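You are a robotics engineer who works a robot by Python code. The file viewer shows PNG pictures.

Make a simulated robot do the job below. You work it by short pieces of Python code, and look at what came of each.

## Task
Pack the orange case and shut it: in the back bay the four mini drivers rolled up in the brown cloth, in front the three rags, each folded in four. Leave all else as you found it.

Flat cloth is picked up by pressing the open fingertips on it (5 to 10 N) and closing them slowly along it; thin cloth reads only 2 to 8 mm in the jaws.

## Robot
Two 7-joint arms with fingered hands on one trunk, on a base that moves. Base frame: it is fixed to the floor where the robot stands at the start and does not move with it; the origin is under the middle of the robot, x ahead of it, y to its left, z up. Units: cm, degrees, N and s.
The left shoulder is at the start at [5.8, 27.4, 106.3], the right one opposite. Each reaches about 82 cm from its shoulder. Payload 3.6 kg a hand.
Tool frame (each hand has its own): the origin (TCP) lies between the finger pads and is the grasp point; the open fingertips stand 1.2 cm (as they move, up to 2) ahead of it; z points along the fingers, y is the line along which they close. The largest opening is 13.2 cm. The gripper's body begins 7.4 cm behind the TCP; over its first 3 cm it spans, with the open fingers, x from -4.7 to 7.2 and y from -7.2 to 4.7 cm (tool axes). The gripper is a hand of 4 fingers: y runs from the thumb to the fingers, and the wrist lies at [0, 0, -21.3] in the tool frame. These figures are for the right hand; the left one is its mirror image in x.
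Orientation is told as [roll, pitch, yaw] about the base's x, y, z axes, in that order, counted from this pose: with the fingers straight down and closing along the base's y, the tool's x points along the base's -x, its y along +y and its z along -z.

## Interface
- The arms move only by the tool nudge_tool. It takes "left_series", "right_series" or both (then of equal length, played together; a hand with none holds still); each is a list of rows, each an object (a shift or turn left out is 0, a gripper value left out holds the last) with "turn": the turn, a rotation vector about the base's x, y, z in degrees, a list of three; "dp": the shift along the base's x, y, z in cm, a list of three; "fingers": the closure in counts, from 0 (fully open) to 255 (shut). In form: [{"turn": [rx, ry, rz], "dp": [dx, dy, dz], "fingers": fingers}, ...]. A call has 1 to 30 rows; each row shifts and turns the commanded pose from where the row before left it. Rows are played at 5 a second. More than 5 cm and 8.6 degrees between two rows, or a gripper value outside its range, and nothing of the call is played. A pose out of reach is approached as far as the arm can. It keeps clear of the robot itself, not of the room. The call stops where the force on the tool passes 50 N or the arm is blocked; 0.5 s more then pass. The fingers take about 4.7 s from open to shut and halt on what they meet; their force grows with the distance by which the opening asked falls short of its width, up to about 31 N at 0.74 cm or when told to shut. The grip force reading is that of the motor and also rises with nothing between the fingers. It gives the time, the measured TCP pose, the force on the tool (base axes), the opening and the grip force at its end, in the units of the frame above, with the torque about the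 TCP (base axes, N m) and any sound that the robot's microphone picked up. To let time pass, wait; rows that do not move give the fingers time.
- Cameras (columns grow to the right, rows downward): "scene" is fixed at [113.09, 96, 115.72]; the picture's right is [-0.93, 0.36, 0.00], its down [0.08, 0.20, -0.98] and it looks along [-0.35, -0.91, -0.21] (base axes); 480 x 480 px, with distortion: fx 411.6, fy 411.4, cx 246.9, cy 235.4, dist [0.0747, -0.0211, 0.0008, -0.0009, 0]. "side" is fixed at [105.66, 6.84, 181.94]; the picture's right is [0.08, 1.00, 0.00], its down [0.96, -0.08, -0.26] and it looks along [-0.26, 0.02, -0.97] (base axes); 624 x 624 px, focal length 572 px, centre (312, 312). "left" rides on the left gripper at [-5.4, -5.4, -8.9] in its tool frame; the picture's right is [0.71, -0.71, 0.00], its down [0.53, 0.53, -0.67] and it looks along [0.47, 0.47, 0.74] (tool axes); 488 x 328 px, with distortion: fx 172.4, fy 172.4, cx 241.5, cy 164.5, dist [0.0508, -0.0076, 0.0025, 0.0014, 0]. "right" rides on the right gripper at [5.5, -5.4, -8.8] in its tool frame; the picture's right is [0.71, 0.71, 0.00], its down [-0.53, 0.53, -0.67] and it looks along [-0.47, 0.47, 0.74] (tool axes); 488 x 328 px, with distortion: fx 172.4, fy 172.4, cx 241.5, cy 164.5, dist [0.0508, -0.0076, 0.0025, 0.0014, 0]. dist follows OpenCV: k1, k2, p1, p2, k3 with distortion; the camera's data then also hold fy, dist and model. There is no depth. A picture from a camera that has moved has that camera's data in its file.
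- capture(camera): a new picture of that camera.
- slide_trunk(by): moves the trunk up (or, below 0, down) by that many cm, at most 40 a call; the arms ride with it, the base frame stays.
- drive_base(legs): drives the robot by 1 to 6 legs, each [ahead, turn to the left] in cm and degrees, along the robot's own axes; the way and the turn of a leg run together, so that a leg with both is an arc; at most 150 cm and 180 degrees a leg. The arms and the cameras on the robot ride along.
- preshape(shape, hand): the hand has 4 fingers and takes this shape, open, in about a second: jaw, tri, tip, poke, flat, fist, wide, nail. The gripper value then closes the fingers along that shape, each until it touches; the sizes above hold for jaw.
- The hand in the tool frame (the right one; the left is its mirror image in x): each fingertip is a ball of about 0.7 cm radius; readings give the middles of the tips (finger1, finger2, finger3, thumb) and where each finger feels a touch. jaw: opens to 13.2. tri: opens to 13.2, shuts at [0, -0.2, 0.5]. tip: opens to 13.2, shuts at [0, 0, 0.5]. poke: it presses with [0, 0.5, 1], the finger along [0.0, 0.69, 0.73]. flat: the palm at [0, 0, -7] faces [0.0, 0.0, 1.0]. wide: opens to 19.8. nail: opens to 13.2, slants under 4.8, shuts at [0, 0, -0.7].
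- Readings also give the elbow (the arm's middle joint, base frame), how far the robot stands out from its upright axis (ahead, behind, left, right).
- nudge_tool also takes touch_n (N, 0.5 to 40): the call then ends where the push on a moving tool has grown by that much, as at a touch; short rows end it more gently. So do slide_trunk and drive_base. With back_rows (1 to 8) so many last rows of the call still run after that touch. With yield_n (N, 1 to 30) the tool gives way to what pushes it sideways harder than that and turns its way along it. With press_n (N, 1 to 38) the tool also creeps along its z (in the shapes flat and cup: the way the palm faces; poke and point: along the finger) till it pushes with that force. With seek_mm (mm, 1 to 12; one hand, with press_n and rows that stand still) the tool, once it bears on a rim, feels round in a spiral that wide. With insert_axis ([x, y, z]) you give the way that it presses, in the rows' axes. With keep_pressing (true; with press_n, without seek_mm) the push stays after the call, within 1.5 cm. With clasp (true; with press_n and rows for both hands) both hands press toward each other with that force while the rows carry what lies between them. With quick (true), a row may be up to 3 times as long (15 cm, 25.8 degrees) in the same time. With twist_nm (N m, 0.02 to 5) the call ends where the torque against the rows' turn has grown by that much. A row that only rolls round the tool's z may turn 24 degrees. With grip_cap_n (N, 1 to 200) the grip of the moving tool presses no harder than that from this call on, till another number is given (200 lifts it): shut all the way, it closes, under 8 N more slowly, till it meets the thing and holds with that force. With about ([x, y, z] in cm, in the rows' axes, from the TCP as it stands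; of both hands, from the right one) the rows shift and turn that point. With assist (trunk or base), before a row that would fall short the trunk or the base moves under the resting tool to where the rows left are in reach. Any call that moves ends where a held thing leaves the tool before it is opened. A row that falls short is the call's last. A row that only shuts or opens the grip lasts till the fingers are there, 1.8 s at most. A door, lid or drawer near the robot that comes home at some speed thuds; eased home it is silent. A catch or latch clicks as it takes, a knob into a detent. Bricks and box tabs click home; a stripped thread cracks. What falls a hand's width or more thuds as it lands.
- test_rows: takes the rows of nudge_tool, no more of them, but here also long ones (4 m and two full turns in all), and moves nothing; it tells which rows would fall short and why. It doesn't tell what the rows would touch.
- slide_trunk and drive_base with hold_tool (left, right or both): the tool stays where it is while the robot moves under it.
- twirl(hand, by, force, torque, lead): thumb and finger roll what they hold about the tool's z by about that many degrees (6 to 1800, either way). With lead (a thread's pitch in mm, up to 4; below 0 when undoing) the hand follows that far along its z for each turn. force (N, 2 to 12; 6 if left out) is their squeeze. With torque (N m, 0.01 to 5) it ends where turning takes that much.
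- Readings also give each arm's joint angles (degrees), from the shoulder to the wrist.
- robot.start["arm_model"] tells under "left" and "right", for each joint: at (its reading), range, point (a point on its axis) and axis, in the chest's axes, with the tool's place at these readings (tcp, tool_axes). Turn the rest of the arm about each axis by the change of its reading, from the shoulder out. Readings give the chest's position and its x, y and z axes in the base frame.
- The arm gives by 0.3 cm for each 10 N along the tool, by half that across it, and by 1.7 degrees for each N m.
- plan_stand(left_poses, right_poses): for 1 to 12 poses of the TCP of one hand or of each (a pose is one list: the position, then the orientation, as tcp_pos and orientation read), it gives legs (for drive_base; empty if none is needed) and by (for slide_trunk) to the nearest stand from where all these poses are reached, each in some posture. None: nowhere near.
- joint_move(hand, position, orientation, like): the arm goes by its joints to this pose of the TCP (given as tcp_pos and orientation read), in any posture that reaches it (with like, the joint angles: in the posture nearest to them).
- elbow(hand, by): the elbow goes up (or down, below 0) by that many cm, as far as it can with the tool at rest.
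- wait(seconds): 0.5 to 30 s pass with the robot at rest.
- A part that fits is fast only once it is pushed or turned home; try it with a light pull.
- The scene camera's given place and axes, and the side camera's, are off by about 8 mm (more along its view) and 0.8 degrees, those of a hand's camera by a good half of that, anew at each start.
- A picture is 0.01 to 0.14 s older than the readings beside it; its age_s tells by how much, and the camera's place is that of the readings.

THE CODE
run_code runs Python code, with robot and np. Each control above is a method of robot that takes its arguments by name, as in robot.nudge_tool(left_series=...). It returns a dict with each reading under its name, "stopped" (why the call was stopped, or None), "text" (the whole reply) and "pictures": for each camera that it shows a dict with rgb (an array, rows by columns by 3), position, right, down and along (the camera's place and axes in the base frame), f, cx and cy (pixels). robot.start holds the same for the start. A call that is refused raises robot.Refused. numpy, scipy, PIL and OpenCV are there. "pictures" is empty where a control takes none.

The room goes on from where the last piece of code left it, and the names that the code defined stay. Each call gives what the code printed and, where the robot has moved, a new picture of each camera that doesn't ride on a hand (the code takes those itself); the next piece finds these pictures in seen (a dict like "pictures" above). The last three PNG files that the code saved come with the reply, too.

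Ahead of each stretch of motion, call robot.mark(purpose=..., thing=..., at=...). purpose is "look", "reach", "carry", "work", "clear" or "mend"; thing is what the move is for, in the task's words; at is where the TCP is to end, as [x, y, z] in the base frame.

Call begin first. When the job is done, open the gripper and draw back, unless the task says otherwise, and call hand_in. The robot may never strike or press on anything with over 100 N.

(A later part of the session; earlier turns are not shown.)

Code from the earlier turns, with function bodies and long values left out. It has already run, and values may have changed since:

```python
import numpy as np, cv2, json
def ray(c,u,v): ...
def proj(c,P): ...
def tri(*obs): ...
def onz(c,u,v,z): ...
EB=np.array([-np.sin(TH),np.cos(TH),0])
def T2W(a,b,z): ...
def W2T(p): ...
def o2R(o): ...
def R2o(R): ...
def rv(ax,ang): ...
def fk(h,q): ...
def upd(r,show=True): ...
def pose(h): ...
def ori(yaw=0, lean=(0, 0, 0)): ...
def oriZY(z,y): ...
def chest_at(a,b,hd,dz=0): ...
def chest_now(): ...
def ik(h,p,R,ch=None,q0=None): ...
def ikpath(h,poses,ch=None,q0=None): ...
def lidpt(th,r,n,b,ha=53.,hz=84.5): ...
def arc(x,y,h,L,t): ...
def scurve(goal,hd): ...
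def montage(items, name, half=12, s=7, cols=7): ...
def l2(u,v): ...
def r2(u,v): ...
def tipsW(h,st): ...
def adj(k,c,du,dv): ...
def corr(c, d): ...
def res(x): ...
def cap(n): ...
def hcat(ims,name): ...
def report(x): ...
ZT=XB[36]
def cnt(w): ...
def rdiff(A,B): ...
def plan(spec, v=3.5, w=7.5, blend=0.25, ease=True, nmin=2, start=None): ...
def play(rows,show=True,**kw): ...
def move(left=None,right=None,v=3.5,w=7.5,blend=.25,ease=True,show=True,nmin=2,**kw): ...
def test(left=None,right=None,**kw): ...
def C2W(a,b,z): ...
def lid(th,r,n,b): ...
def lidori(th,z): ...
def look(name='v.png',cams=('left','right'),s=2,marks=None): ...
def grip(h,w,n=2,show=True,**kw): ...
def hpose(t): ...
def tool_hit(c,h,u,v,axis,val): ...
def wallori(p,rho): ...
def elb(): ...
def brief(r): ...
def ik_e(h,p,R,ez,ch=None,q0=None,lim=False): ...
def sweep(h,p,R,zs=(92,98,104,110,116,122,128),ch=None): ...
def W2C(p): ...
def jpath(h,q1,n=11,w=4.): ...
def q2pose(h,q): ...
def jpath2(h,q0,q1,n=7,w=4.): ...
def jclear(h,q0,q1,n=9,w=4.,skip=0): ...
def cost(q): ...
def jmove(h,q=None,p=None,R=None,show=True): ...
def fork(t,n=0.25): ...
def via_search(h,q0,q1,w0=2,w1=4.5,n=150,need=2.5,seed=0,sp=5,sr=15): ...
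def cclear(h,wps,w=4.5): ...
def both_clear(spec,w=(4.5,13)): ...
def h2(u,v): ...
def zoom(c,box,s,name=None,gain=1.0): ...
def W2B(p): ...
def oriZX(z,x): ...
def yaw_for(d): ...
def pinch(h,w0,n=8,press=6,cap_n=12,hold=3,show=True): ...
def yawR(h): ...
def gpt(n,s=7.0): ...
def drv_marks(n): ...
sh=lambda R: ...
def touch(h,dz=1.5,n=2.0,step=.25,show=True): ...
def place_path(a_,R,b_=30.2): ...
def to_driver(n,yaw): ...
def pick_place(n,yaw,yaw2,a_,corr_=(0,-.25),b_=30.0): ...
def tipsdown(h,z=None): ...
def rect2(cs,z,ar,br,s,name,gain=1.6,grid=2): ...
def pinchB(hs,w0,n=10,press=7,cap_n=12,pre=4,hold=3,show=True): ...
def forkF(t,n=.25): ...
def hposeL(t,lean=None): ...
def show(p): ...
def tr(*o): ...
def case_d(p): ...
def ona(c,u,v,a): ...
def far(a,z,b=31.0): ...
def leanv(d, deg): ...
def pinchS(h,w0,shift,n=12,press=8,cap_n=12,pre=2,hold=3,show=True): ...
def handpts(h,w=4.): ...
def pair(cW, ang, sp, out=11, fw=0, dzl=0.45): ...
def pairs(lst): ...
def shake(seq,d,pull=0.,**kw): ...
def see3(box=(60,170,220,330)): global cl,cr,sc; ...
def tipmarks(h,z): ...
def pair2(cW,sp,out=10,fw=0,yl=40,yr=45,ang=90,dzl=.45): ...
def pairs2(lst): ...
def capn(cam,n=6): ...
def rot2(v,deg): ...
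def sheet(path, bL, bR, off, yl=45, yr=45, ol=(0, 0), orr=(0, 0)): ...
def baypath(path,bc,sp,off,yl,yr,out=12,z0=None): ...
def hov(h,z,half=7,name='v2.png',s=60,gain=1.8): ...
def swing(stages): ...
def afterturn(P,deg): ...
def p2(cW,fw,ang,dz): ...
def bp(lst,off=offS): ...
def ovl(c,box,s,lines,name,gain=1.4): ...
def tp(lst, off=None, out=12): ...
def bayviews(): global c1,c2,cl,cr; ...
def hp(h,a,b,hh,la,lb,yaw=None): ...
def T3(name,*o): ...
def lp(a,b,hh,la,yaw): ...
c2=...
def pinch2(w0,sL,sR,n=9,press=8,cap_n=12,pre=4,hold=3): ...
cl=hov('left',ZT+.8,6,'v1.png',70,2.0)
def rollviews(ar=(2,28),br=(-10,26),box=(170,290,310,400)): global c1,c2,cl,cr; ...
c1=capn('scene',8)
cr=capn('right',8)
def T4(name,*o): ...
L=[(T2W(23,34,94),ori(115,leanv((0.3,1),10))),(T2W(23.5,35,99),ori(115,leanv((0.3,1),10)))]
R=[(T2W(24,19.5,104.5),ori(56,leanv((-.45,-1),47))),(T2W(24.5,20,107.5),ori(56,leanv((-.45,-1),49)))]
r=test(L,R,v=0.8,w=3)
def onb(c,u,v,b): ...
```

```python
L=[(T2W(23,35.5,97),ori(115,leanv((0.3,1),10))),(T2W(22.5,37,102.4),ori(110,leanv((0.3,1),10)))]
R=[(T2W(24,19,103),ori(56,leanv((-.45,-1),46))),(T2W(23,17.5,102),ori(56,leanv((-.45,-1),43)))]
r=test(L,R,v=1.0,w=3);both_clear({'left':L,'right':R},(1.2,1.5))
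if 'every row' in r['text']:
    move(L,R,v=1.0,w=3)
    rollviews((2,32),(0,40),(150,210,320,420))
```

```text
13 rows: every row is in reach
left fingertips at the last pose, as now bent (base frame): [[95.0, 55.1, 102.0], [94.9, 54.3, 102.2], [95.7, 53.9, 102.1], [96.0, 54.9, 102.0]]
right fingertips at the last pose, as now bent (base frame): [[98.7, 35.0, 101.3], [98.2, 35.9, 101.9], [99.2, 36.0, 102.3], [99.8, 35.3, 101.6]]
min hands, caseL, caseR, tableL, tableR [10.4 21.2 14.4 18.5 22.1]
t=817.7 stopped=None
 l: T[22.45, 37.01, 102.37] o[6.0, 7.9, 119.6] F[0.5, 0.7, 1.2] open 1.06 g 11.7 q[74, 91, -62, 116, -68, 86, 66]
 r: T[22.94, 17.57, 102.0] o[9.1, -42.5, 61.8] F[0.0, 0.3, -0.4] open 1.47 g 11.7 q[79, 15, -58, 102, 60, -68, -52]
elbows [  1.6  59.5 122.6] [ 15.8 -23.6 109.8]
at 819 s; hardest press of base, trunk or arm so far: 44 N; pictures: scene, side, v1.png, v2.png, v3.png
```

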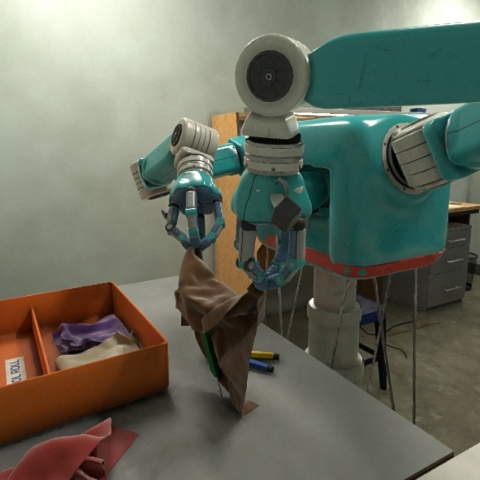

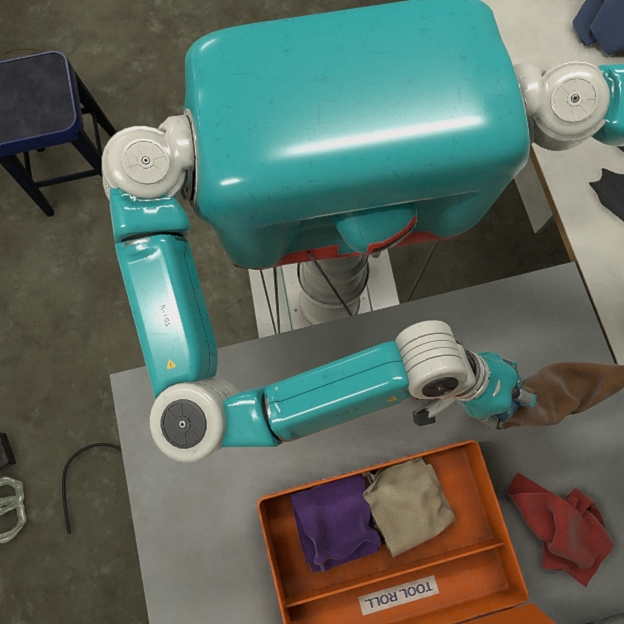

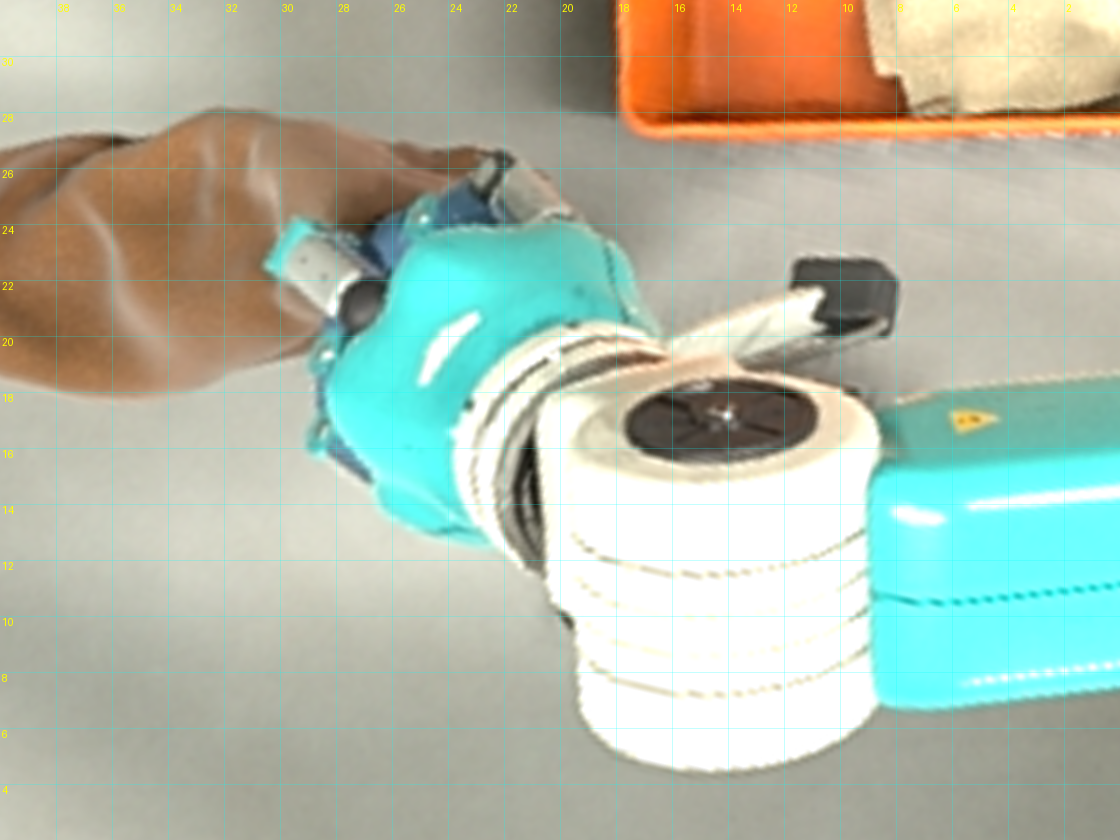

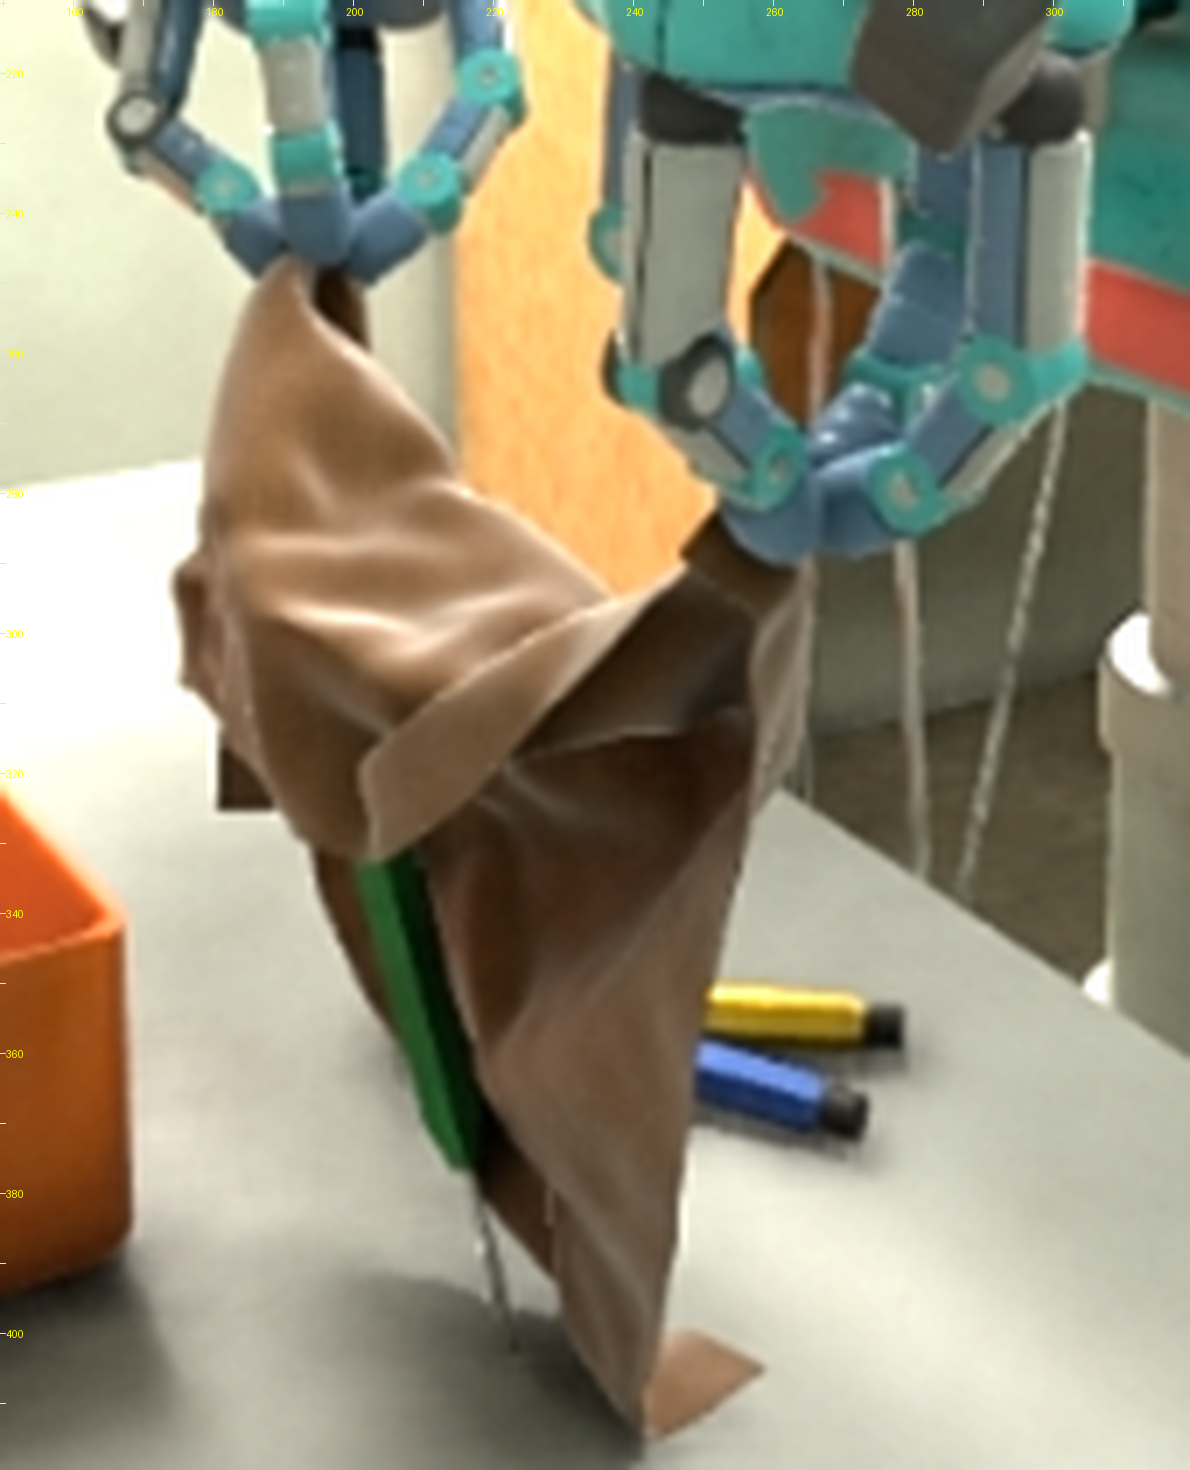

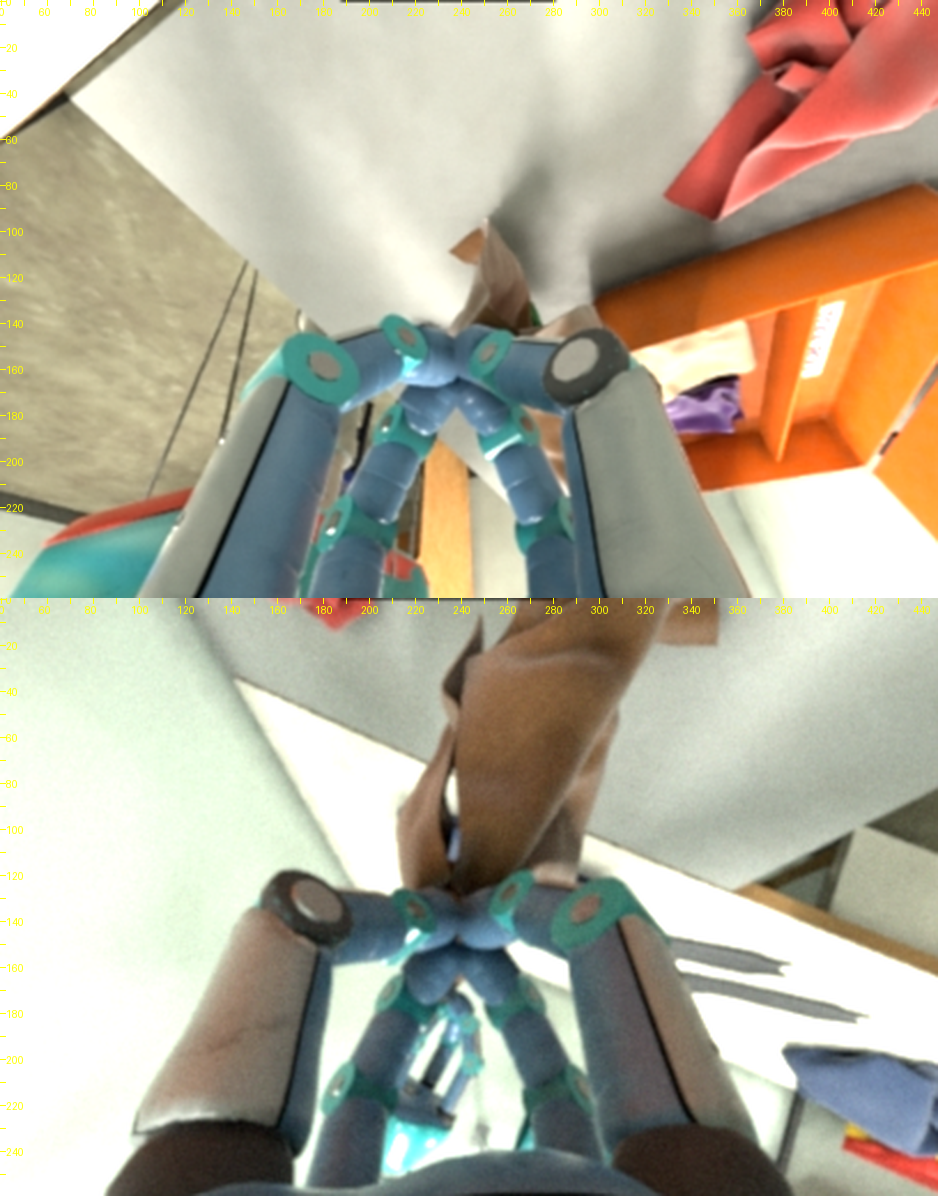

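```python
tipG=onz(c1,223,402.5,ZT+.1);print(W2T(tipG))
o1,d1=ray(c1,205,333);n=np.cross(d1,tipG-o1)
o,d=ray(cl,272,137);t=((o1-o)@n)/(d@n);p=o+t*d;print((W2T(p)-[0,0,ZT]).round(1),np.linalg.norm(p-tipG))
for b in(18,21,24,27,30):
    q=onb(c1,216,375,b);print(b,(W2T(q)-[0,0,ZT]).round(1),np.linalg.norm(q-tipG).round(1),end=' | ')
    q=onb(c1,205,333,b);print((W2T(q)-[0,0,ZT]).round(1),np.linalg.norm(q-tipG).round(1),proj(cl,q).round(0))
zoom(cl,(200,80,320,180),8,'v1.png',2.2)
```

```text
[21.22842856 23.1142506  77.96186156]
[22.4 21.8  7. ] 7.155464622819196
18 [19.9 18.   1.7] 5.5 | [21.8 18.   9.5] 10.7 [[276. 159.]]
21 [21.3 21.   3.6] 4.1 | [23.1 21.  11. ] 11.3 [[280. 154.]]
24 [22.8 24.   5.6] 5.7 | [24.4 24.  12.5] 12.9 [[284. 147.]]
27 [24.2 27.   7.5] 8.9 | [25.7 27.  14.1] 15.2 [[290. 139.]]
30 [25.6 30.   9.4] 12.4 | [27.  30.  15.6] 17.9 [[299. 127.]]
at 819 s; hardest press of base, trunk or arm so far: 44 N; pictures: v1.png
```

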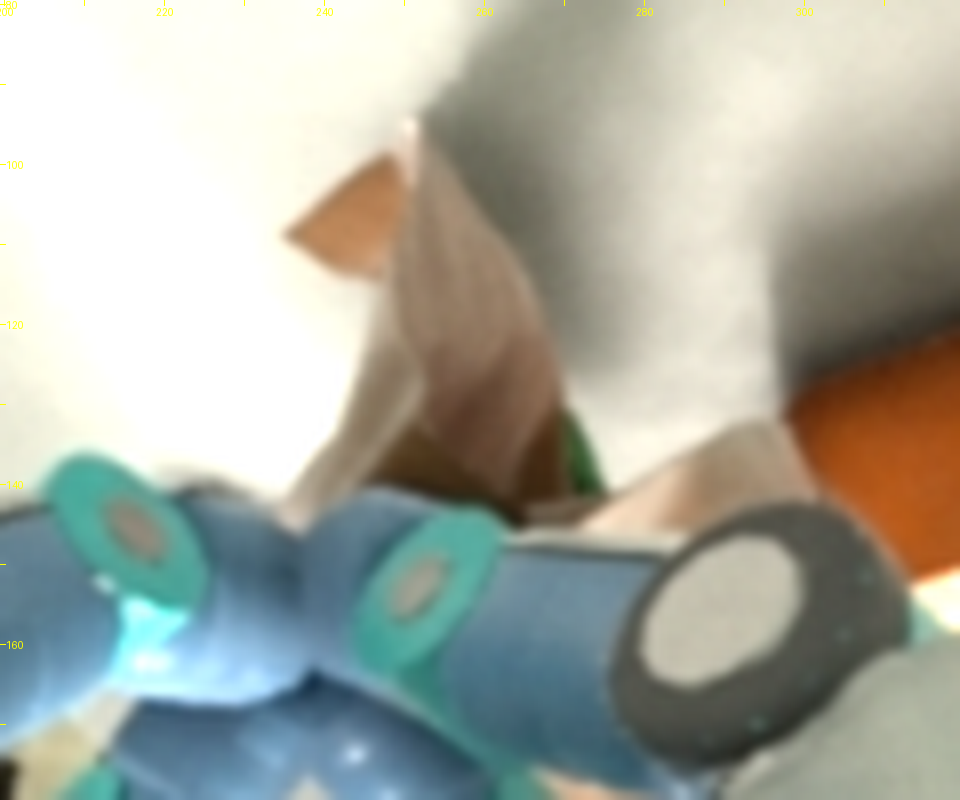

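```python
L=[(T2W(15,38.5,102.4),ori(110,leanv((0.8,1),16))),(T2W(14,38.5,110.4),ori(110,leanv((1,1),20)))]
R=[(T2W(15.5,19,102),ori(56,leanv((-.2,-1),45))),(T2W(14.5,18.5,110),ori(56,leanv((-.2,-1),45)))]
r=test(L,R,v=1.0,w=3);both_clear({'left':L,'right':R},(1.2,1.5))
if 'every row' in r['text']:
    move(L,R,v=1.0,w=3)
    rollviews((2,32),(0,40),(170,170,340,430))
```

```text
18 rows: every row is in reach
left fingertips at the last pose, as now bent (base frame): [[86.4, 55.3, 110.0], [86.3, 54.5, 110.3], [87.0, 54.1, 110.1], [87.4, 55.0, 109.8]]
right fingertips at the last pose, as now bent (base frame): [[90.1, 34.6, 109.3], [89.7, 35.4, 110.0], [90.7, 35.6, 110.3], [91.3, 34.9, 109.5]]
min hands, caseL, caseR, tableL, tableR [14.1 25.4 14.7 23.1 22.1]
t=823.3 stopped=None
 l: T[13.98, 38.55, 110.36] o[18.3, 8.3, 120.3] F[0.5, 0.6, 1.1] open 1.03 g 11.7 q[76, 102, -54, 118, -47, 99, 65]
 r: T[14.58, 18.44, 109.9] o[20.7, -40.5, 57.5] F[-0.1, 0.2, -0.4] open 1.47 g 12.4 q[84, 14, -49, 110, 70, -75, -41]
elbows [ -3.7  60.7 125.4] [ 16.2 -22.1 113. ]
at 824 s; hardest press of base, trunk or arm so far: 44 N; pictures: scene, side, v1.png, v2.png, v3.png
```

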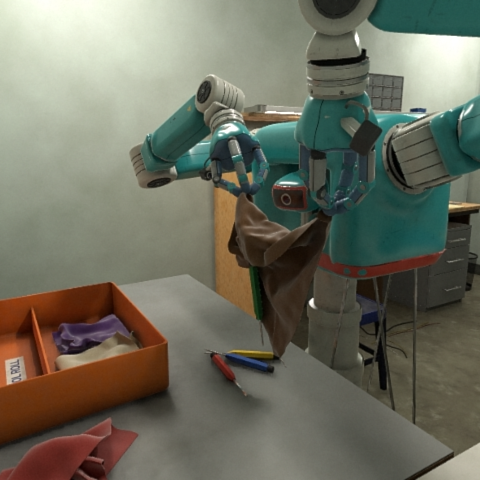

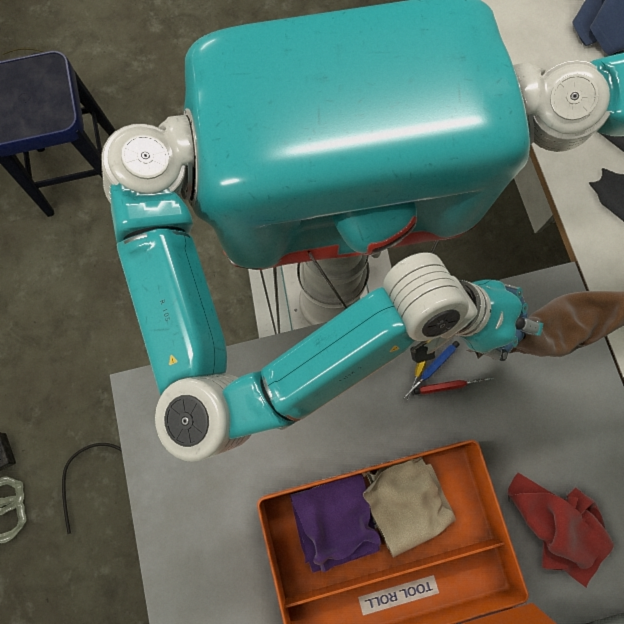

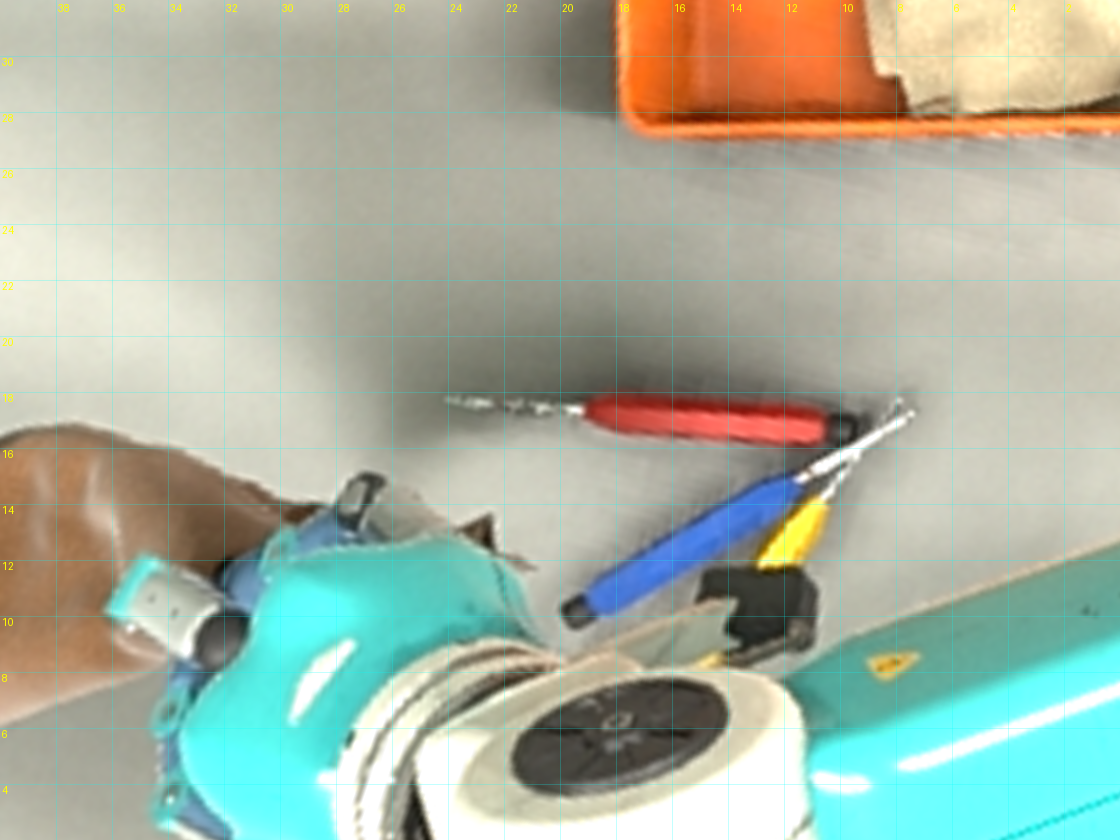

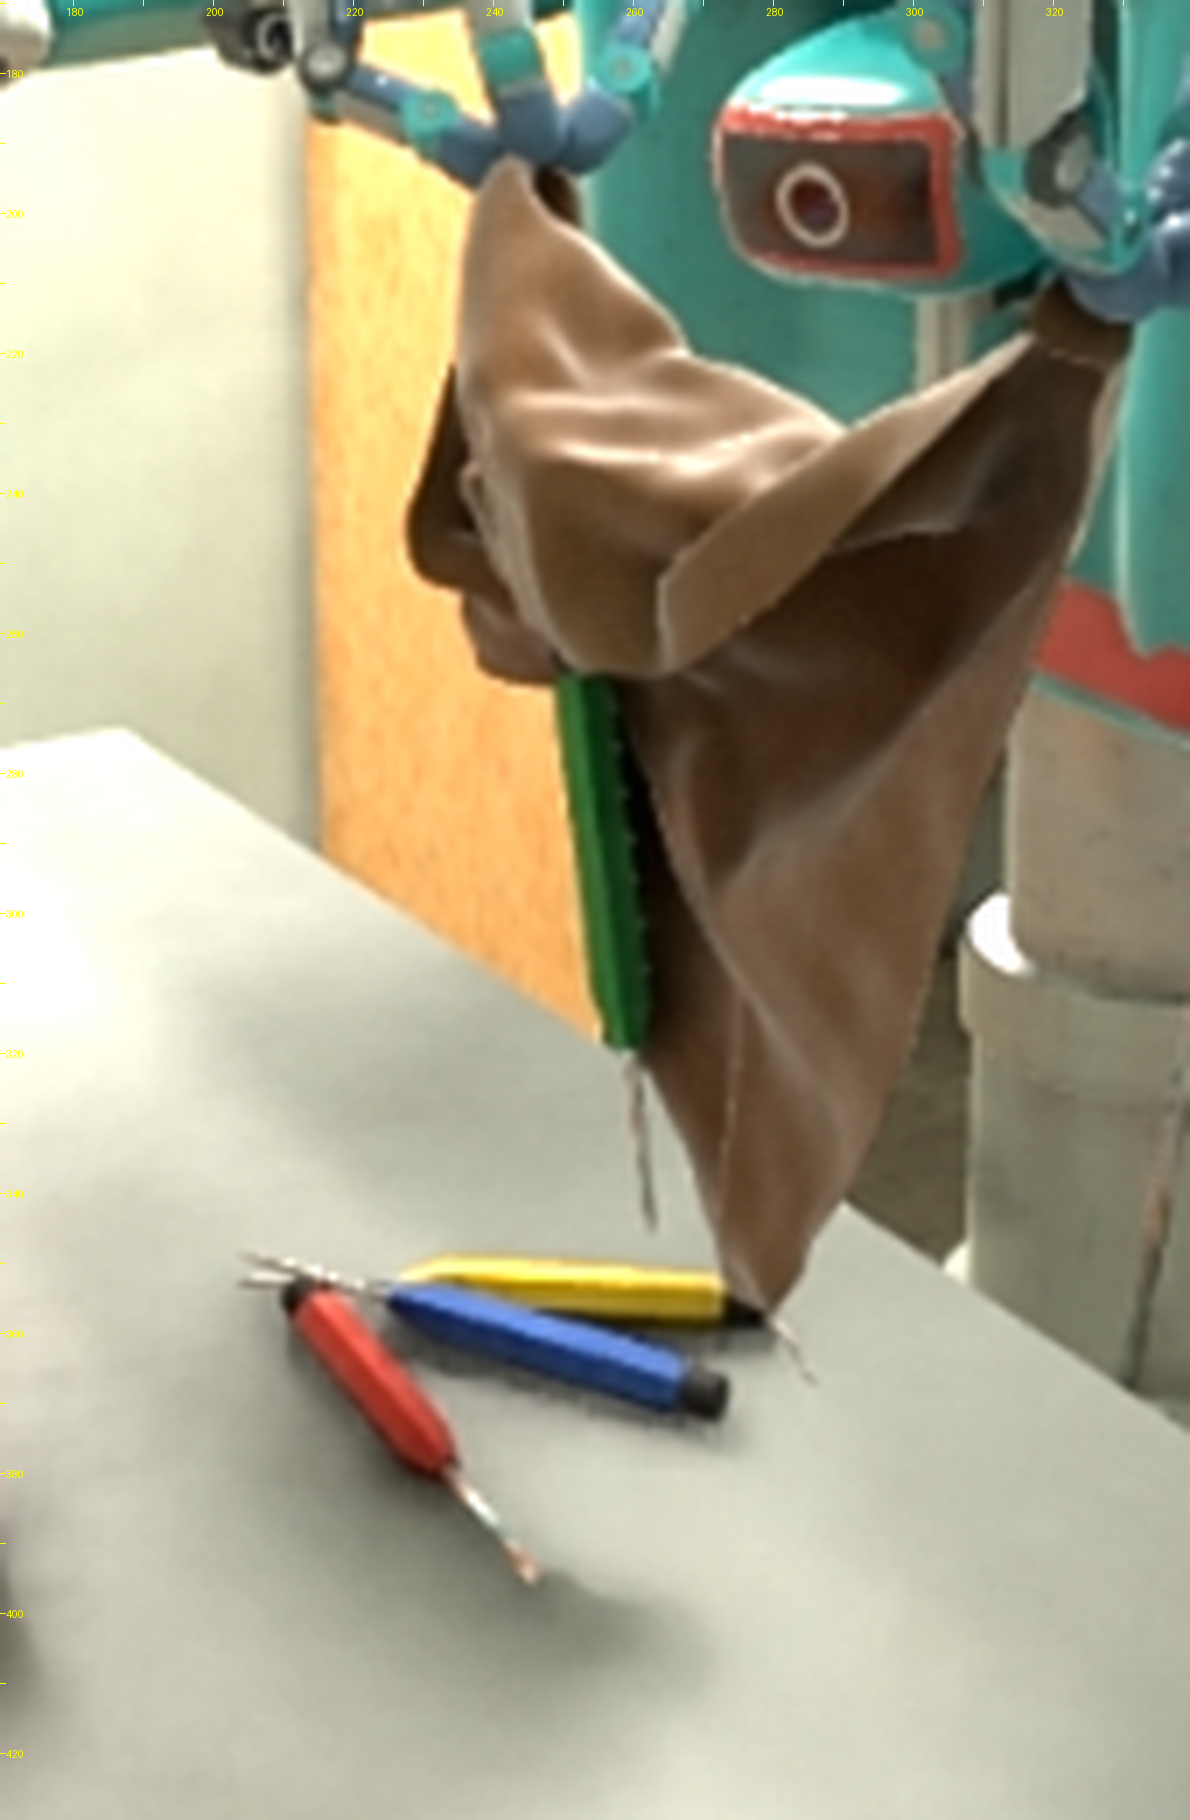

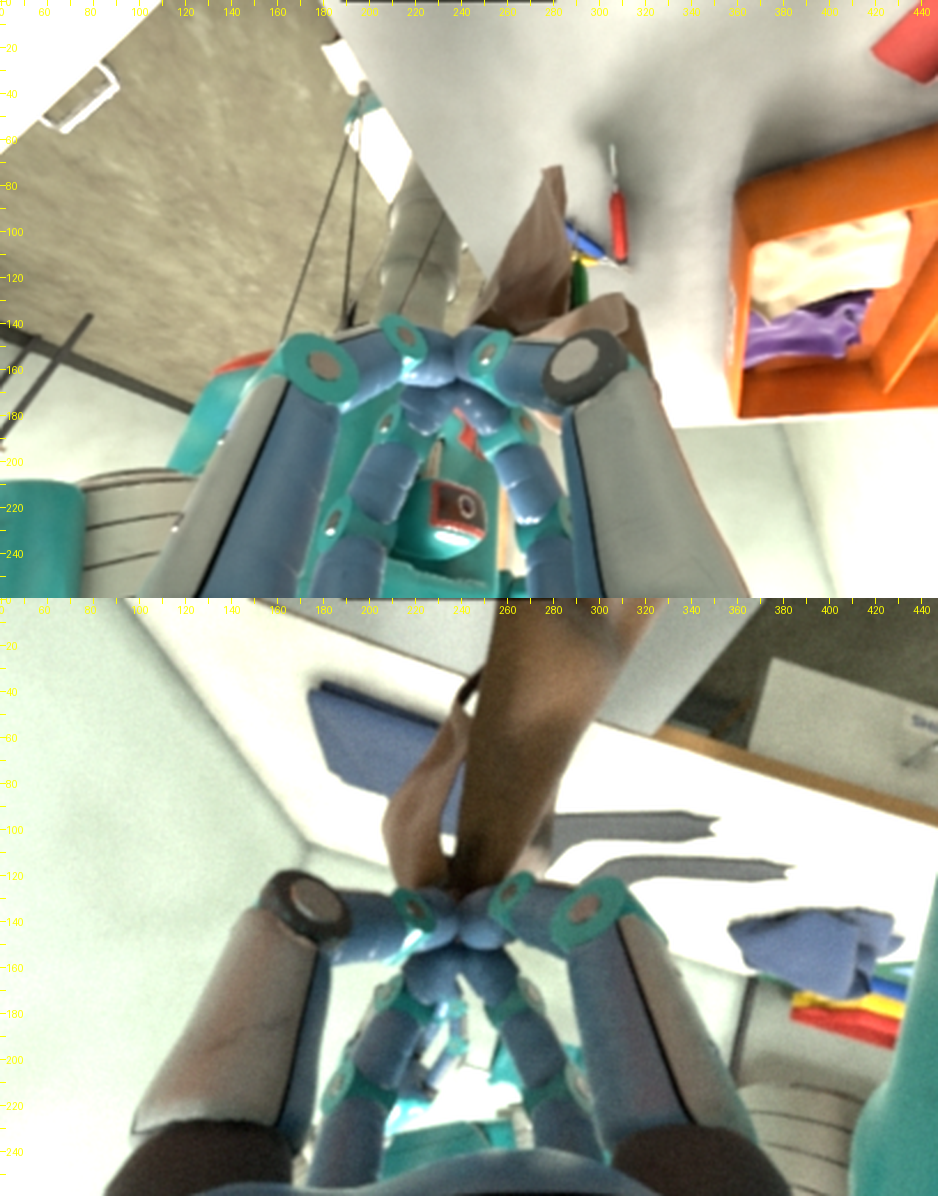

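```python
c1=capn('scene',16);c2=capn('side',10);cl=capn('left',8)
zoom(c1,(220,180,340,300),9,'v1.png',2.4)
zoom(c2,(490,270,624,380),7,'v2.png',2.2)
zoom(cl,(230,60,340,200),7,'v3.png',2.0)
T4('green tip?',(c1,262.5,345),(cl,290,108))
T4('corner',(c1,279,357),(cl,279,72))
```

```text
green tip? [12.7 19.4  6.3] [0.89, 0.89]
corner [13.7 28.1  7.7] [0.51, 0.51]
at 824 s; hardest press of base, trunk or arm so far: 44 N; pictures: v1.png, v2.png, v3.png
```

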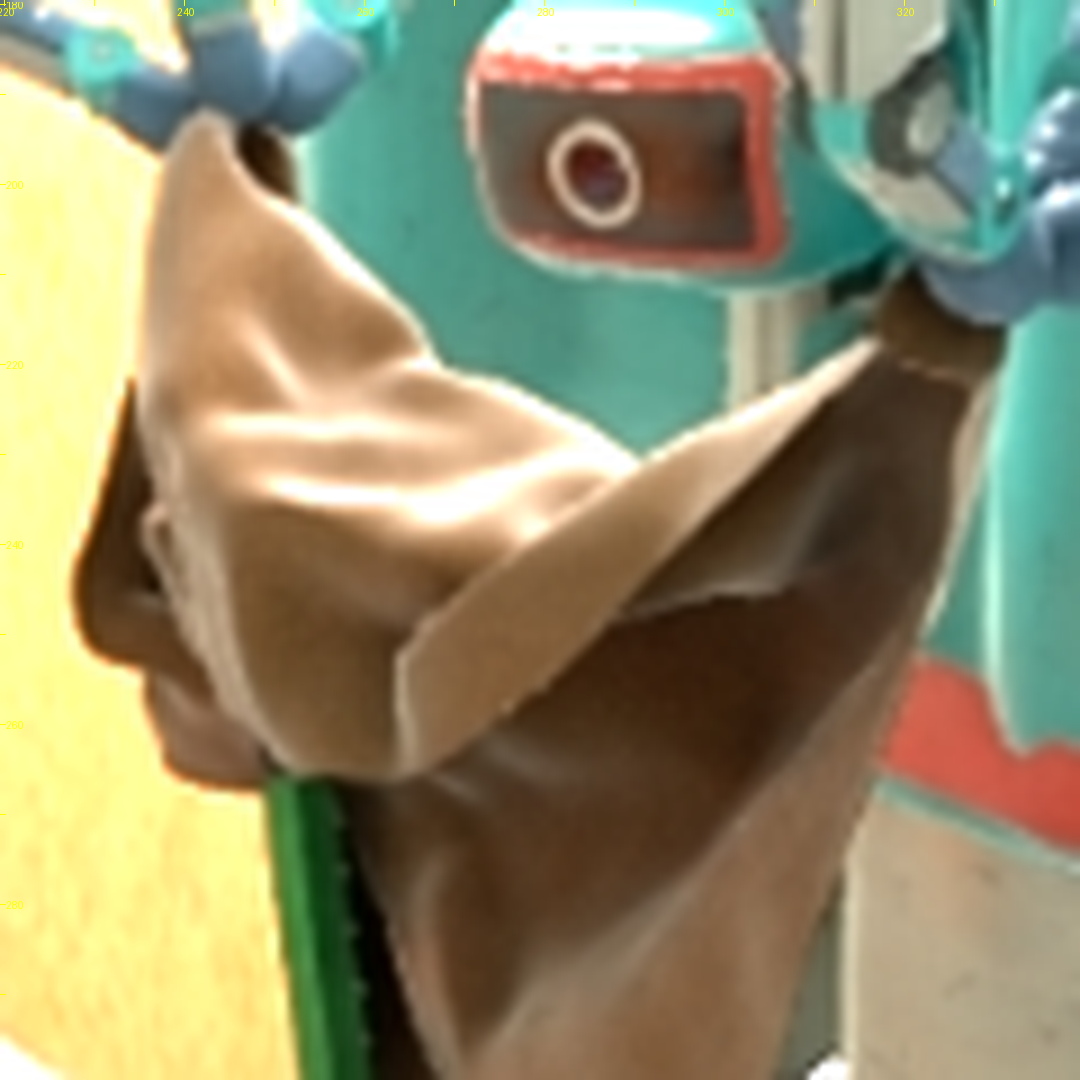

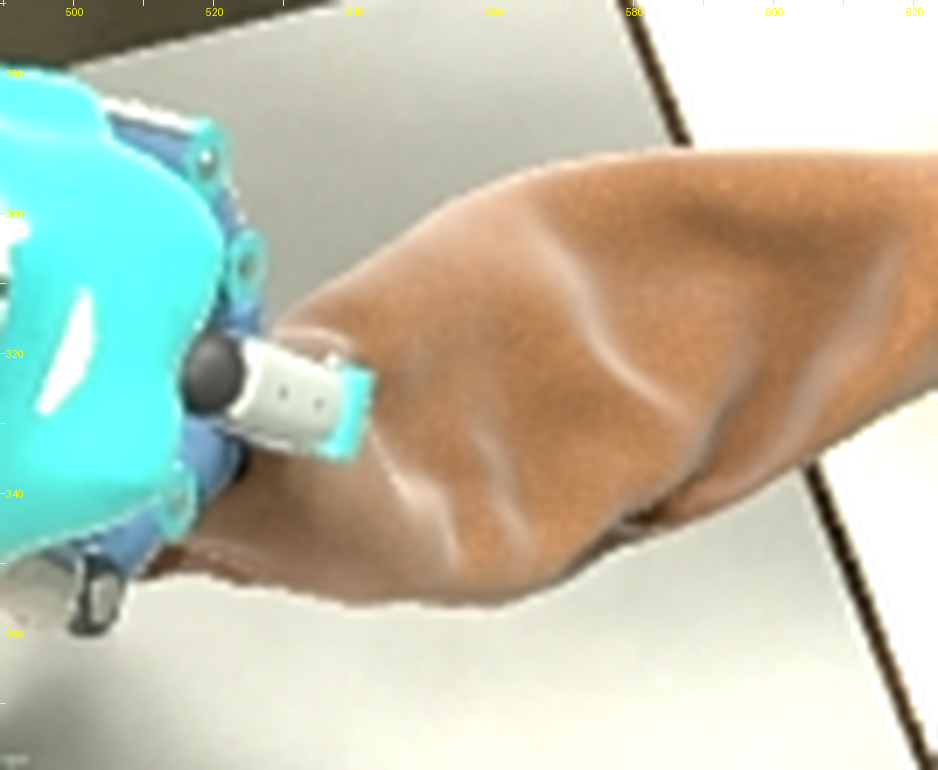

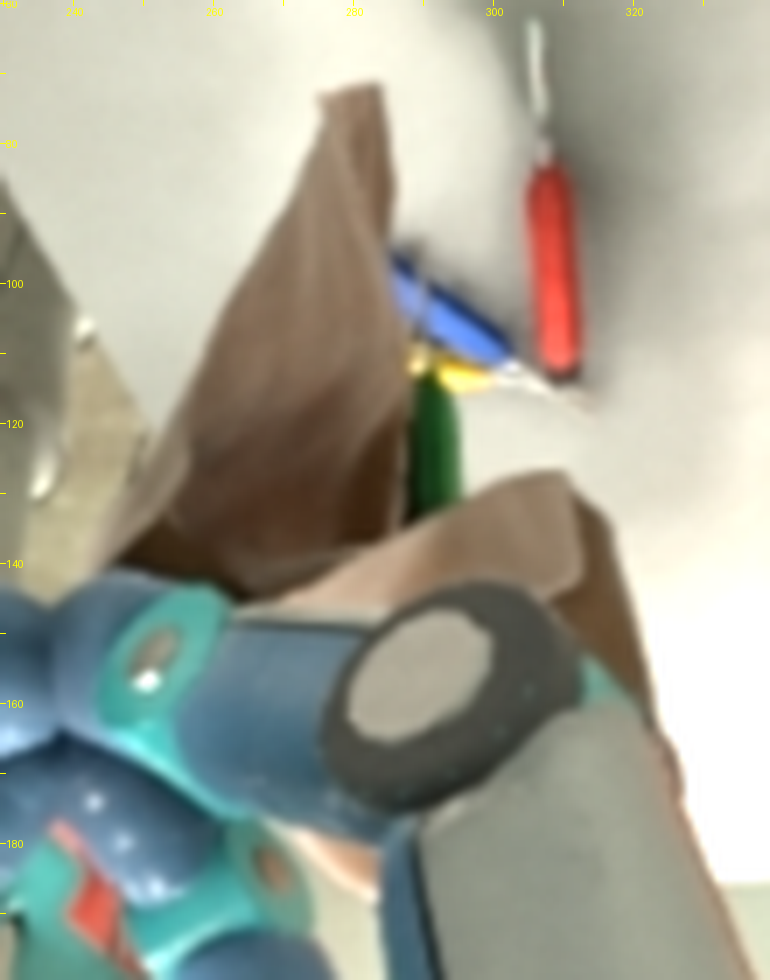

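```python
L=[(T2W(22,37,103),ori(110,leanv((0.3,1),10))),(T2W(22,39,98.5),ori(110,leanv((0.3,1),10)))]
R=[(T2W(22.5,18.5,102.5),ori(56,leanv((-.45,-1),45))),(T2W(22.5,22,97),ori(56,leanv((-.4,-1),52)))]
r=test(L,R,v=2,w=4);both_clear({'left':L,'right':R},(1.2,3.5))
if 'every row' in r['text']:
    robot.mark(purpose='mend',thing='brown cloth: lower it and let one corner go to free the green driver',at=R[-1][0].round(1).tolist())
    move(L,R,v=1.8,w=4)
    rollviews((2,32),(4,44),(170,200,340,440))
```

```text
11 rows: every row is in reach
left fingertips at the last pose, as now bent (base frame): [[94.3, 57.0, 98.2], [94.2, 56.2, 98.3], [94.9, 55.8, 98.3], [95.2, 56.7, 98.1]]
right fingertips at the last pose, as now bent (base frame): [[97.5, 39.5, 96.3], [97.0, 40.2, 97.0], [98.0, 40.3, 97.4], [98.6, 39.7, 96.7]]
min hands, caseL, caseR, tableL, tableR [11.4 24.8 10.2 19.3 16.2]
t=826.6 stopped=None
 l: T[22.01, 38.96, 98.43] o[6.2, 8.0, 119.4] F[0.3, 0.4, 1.1] open 1.03 g 12.1 q[68, 93, -64, 117, -71, 80, 62]
 r: T[22.48, 21.97, 96.99] o[15.5, -50.4, 57.4] F[-0.1, 0.0, -0.4] open 1.47 g 12.4 q[71, 10, -63, 98, 47, -56, -50]
elbows [  0.2  60.3 121.8] [ 14.2 -21.9 104.6]
at 827 s; hardest press of base, trunk or arm so far: 44 N; pictures: scene, side, v1.png, v2.png, v3.png
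```

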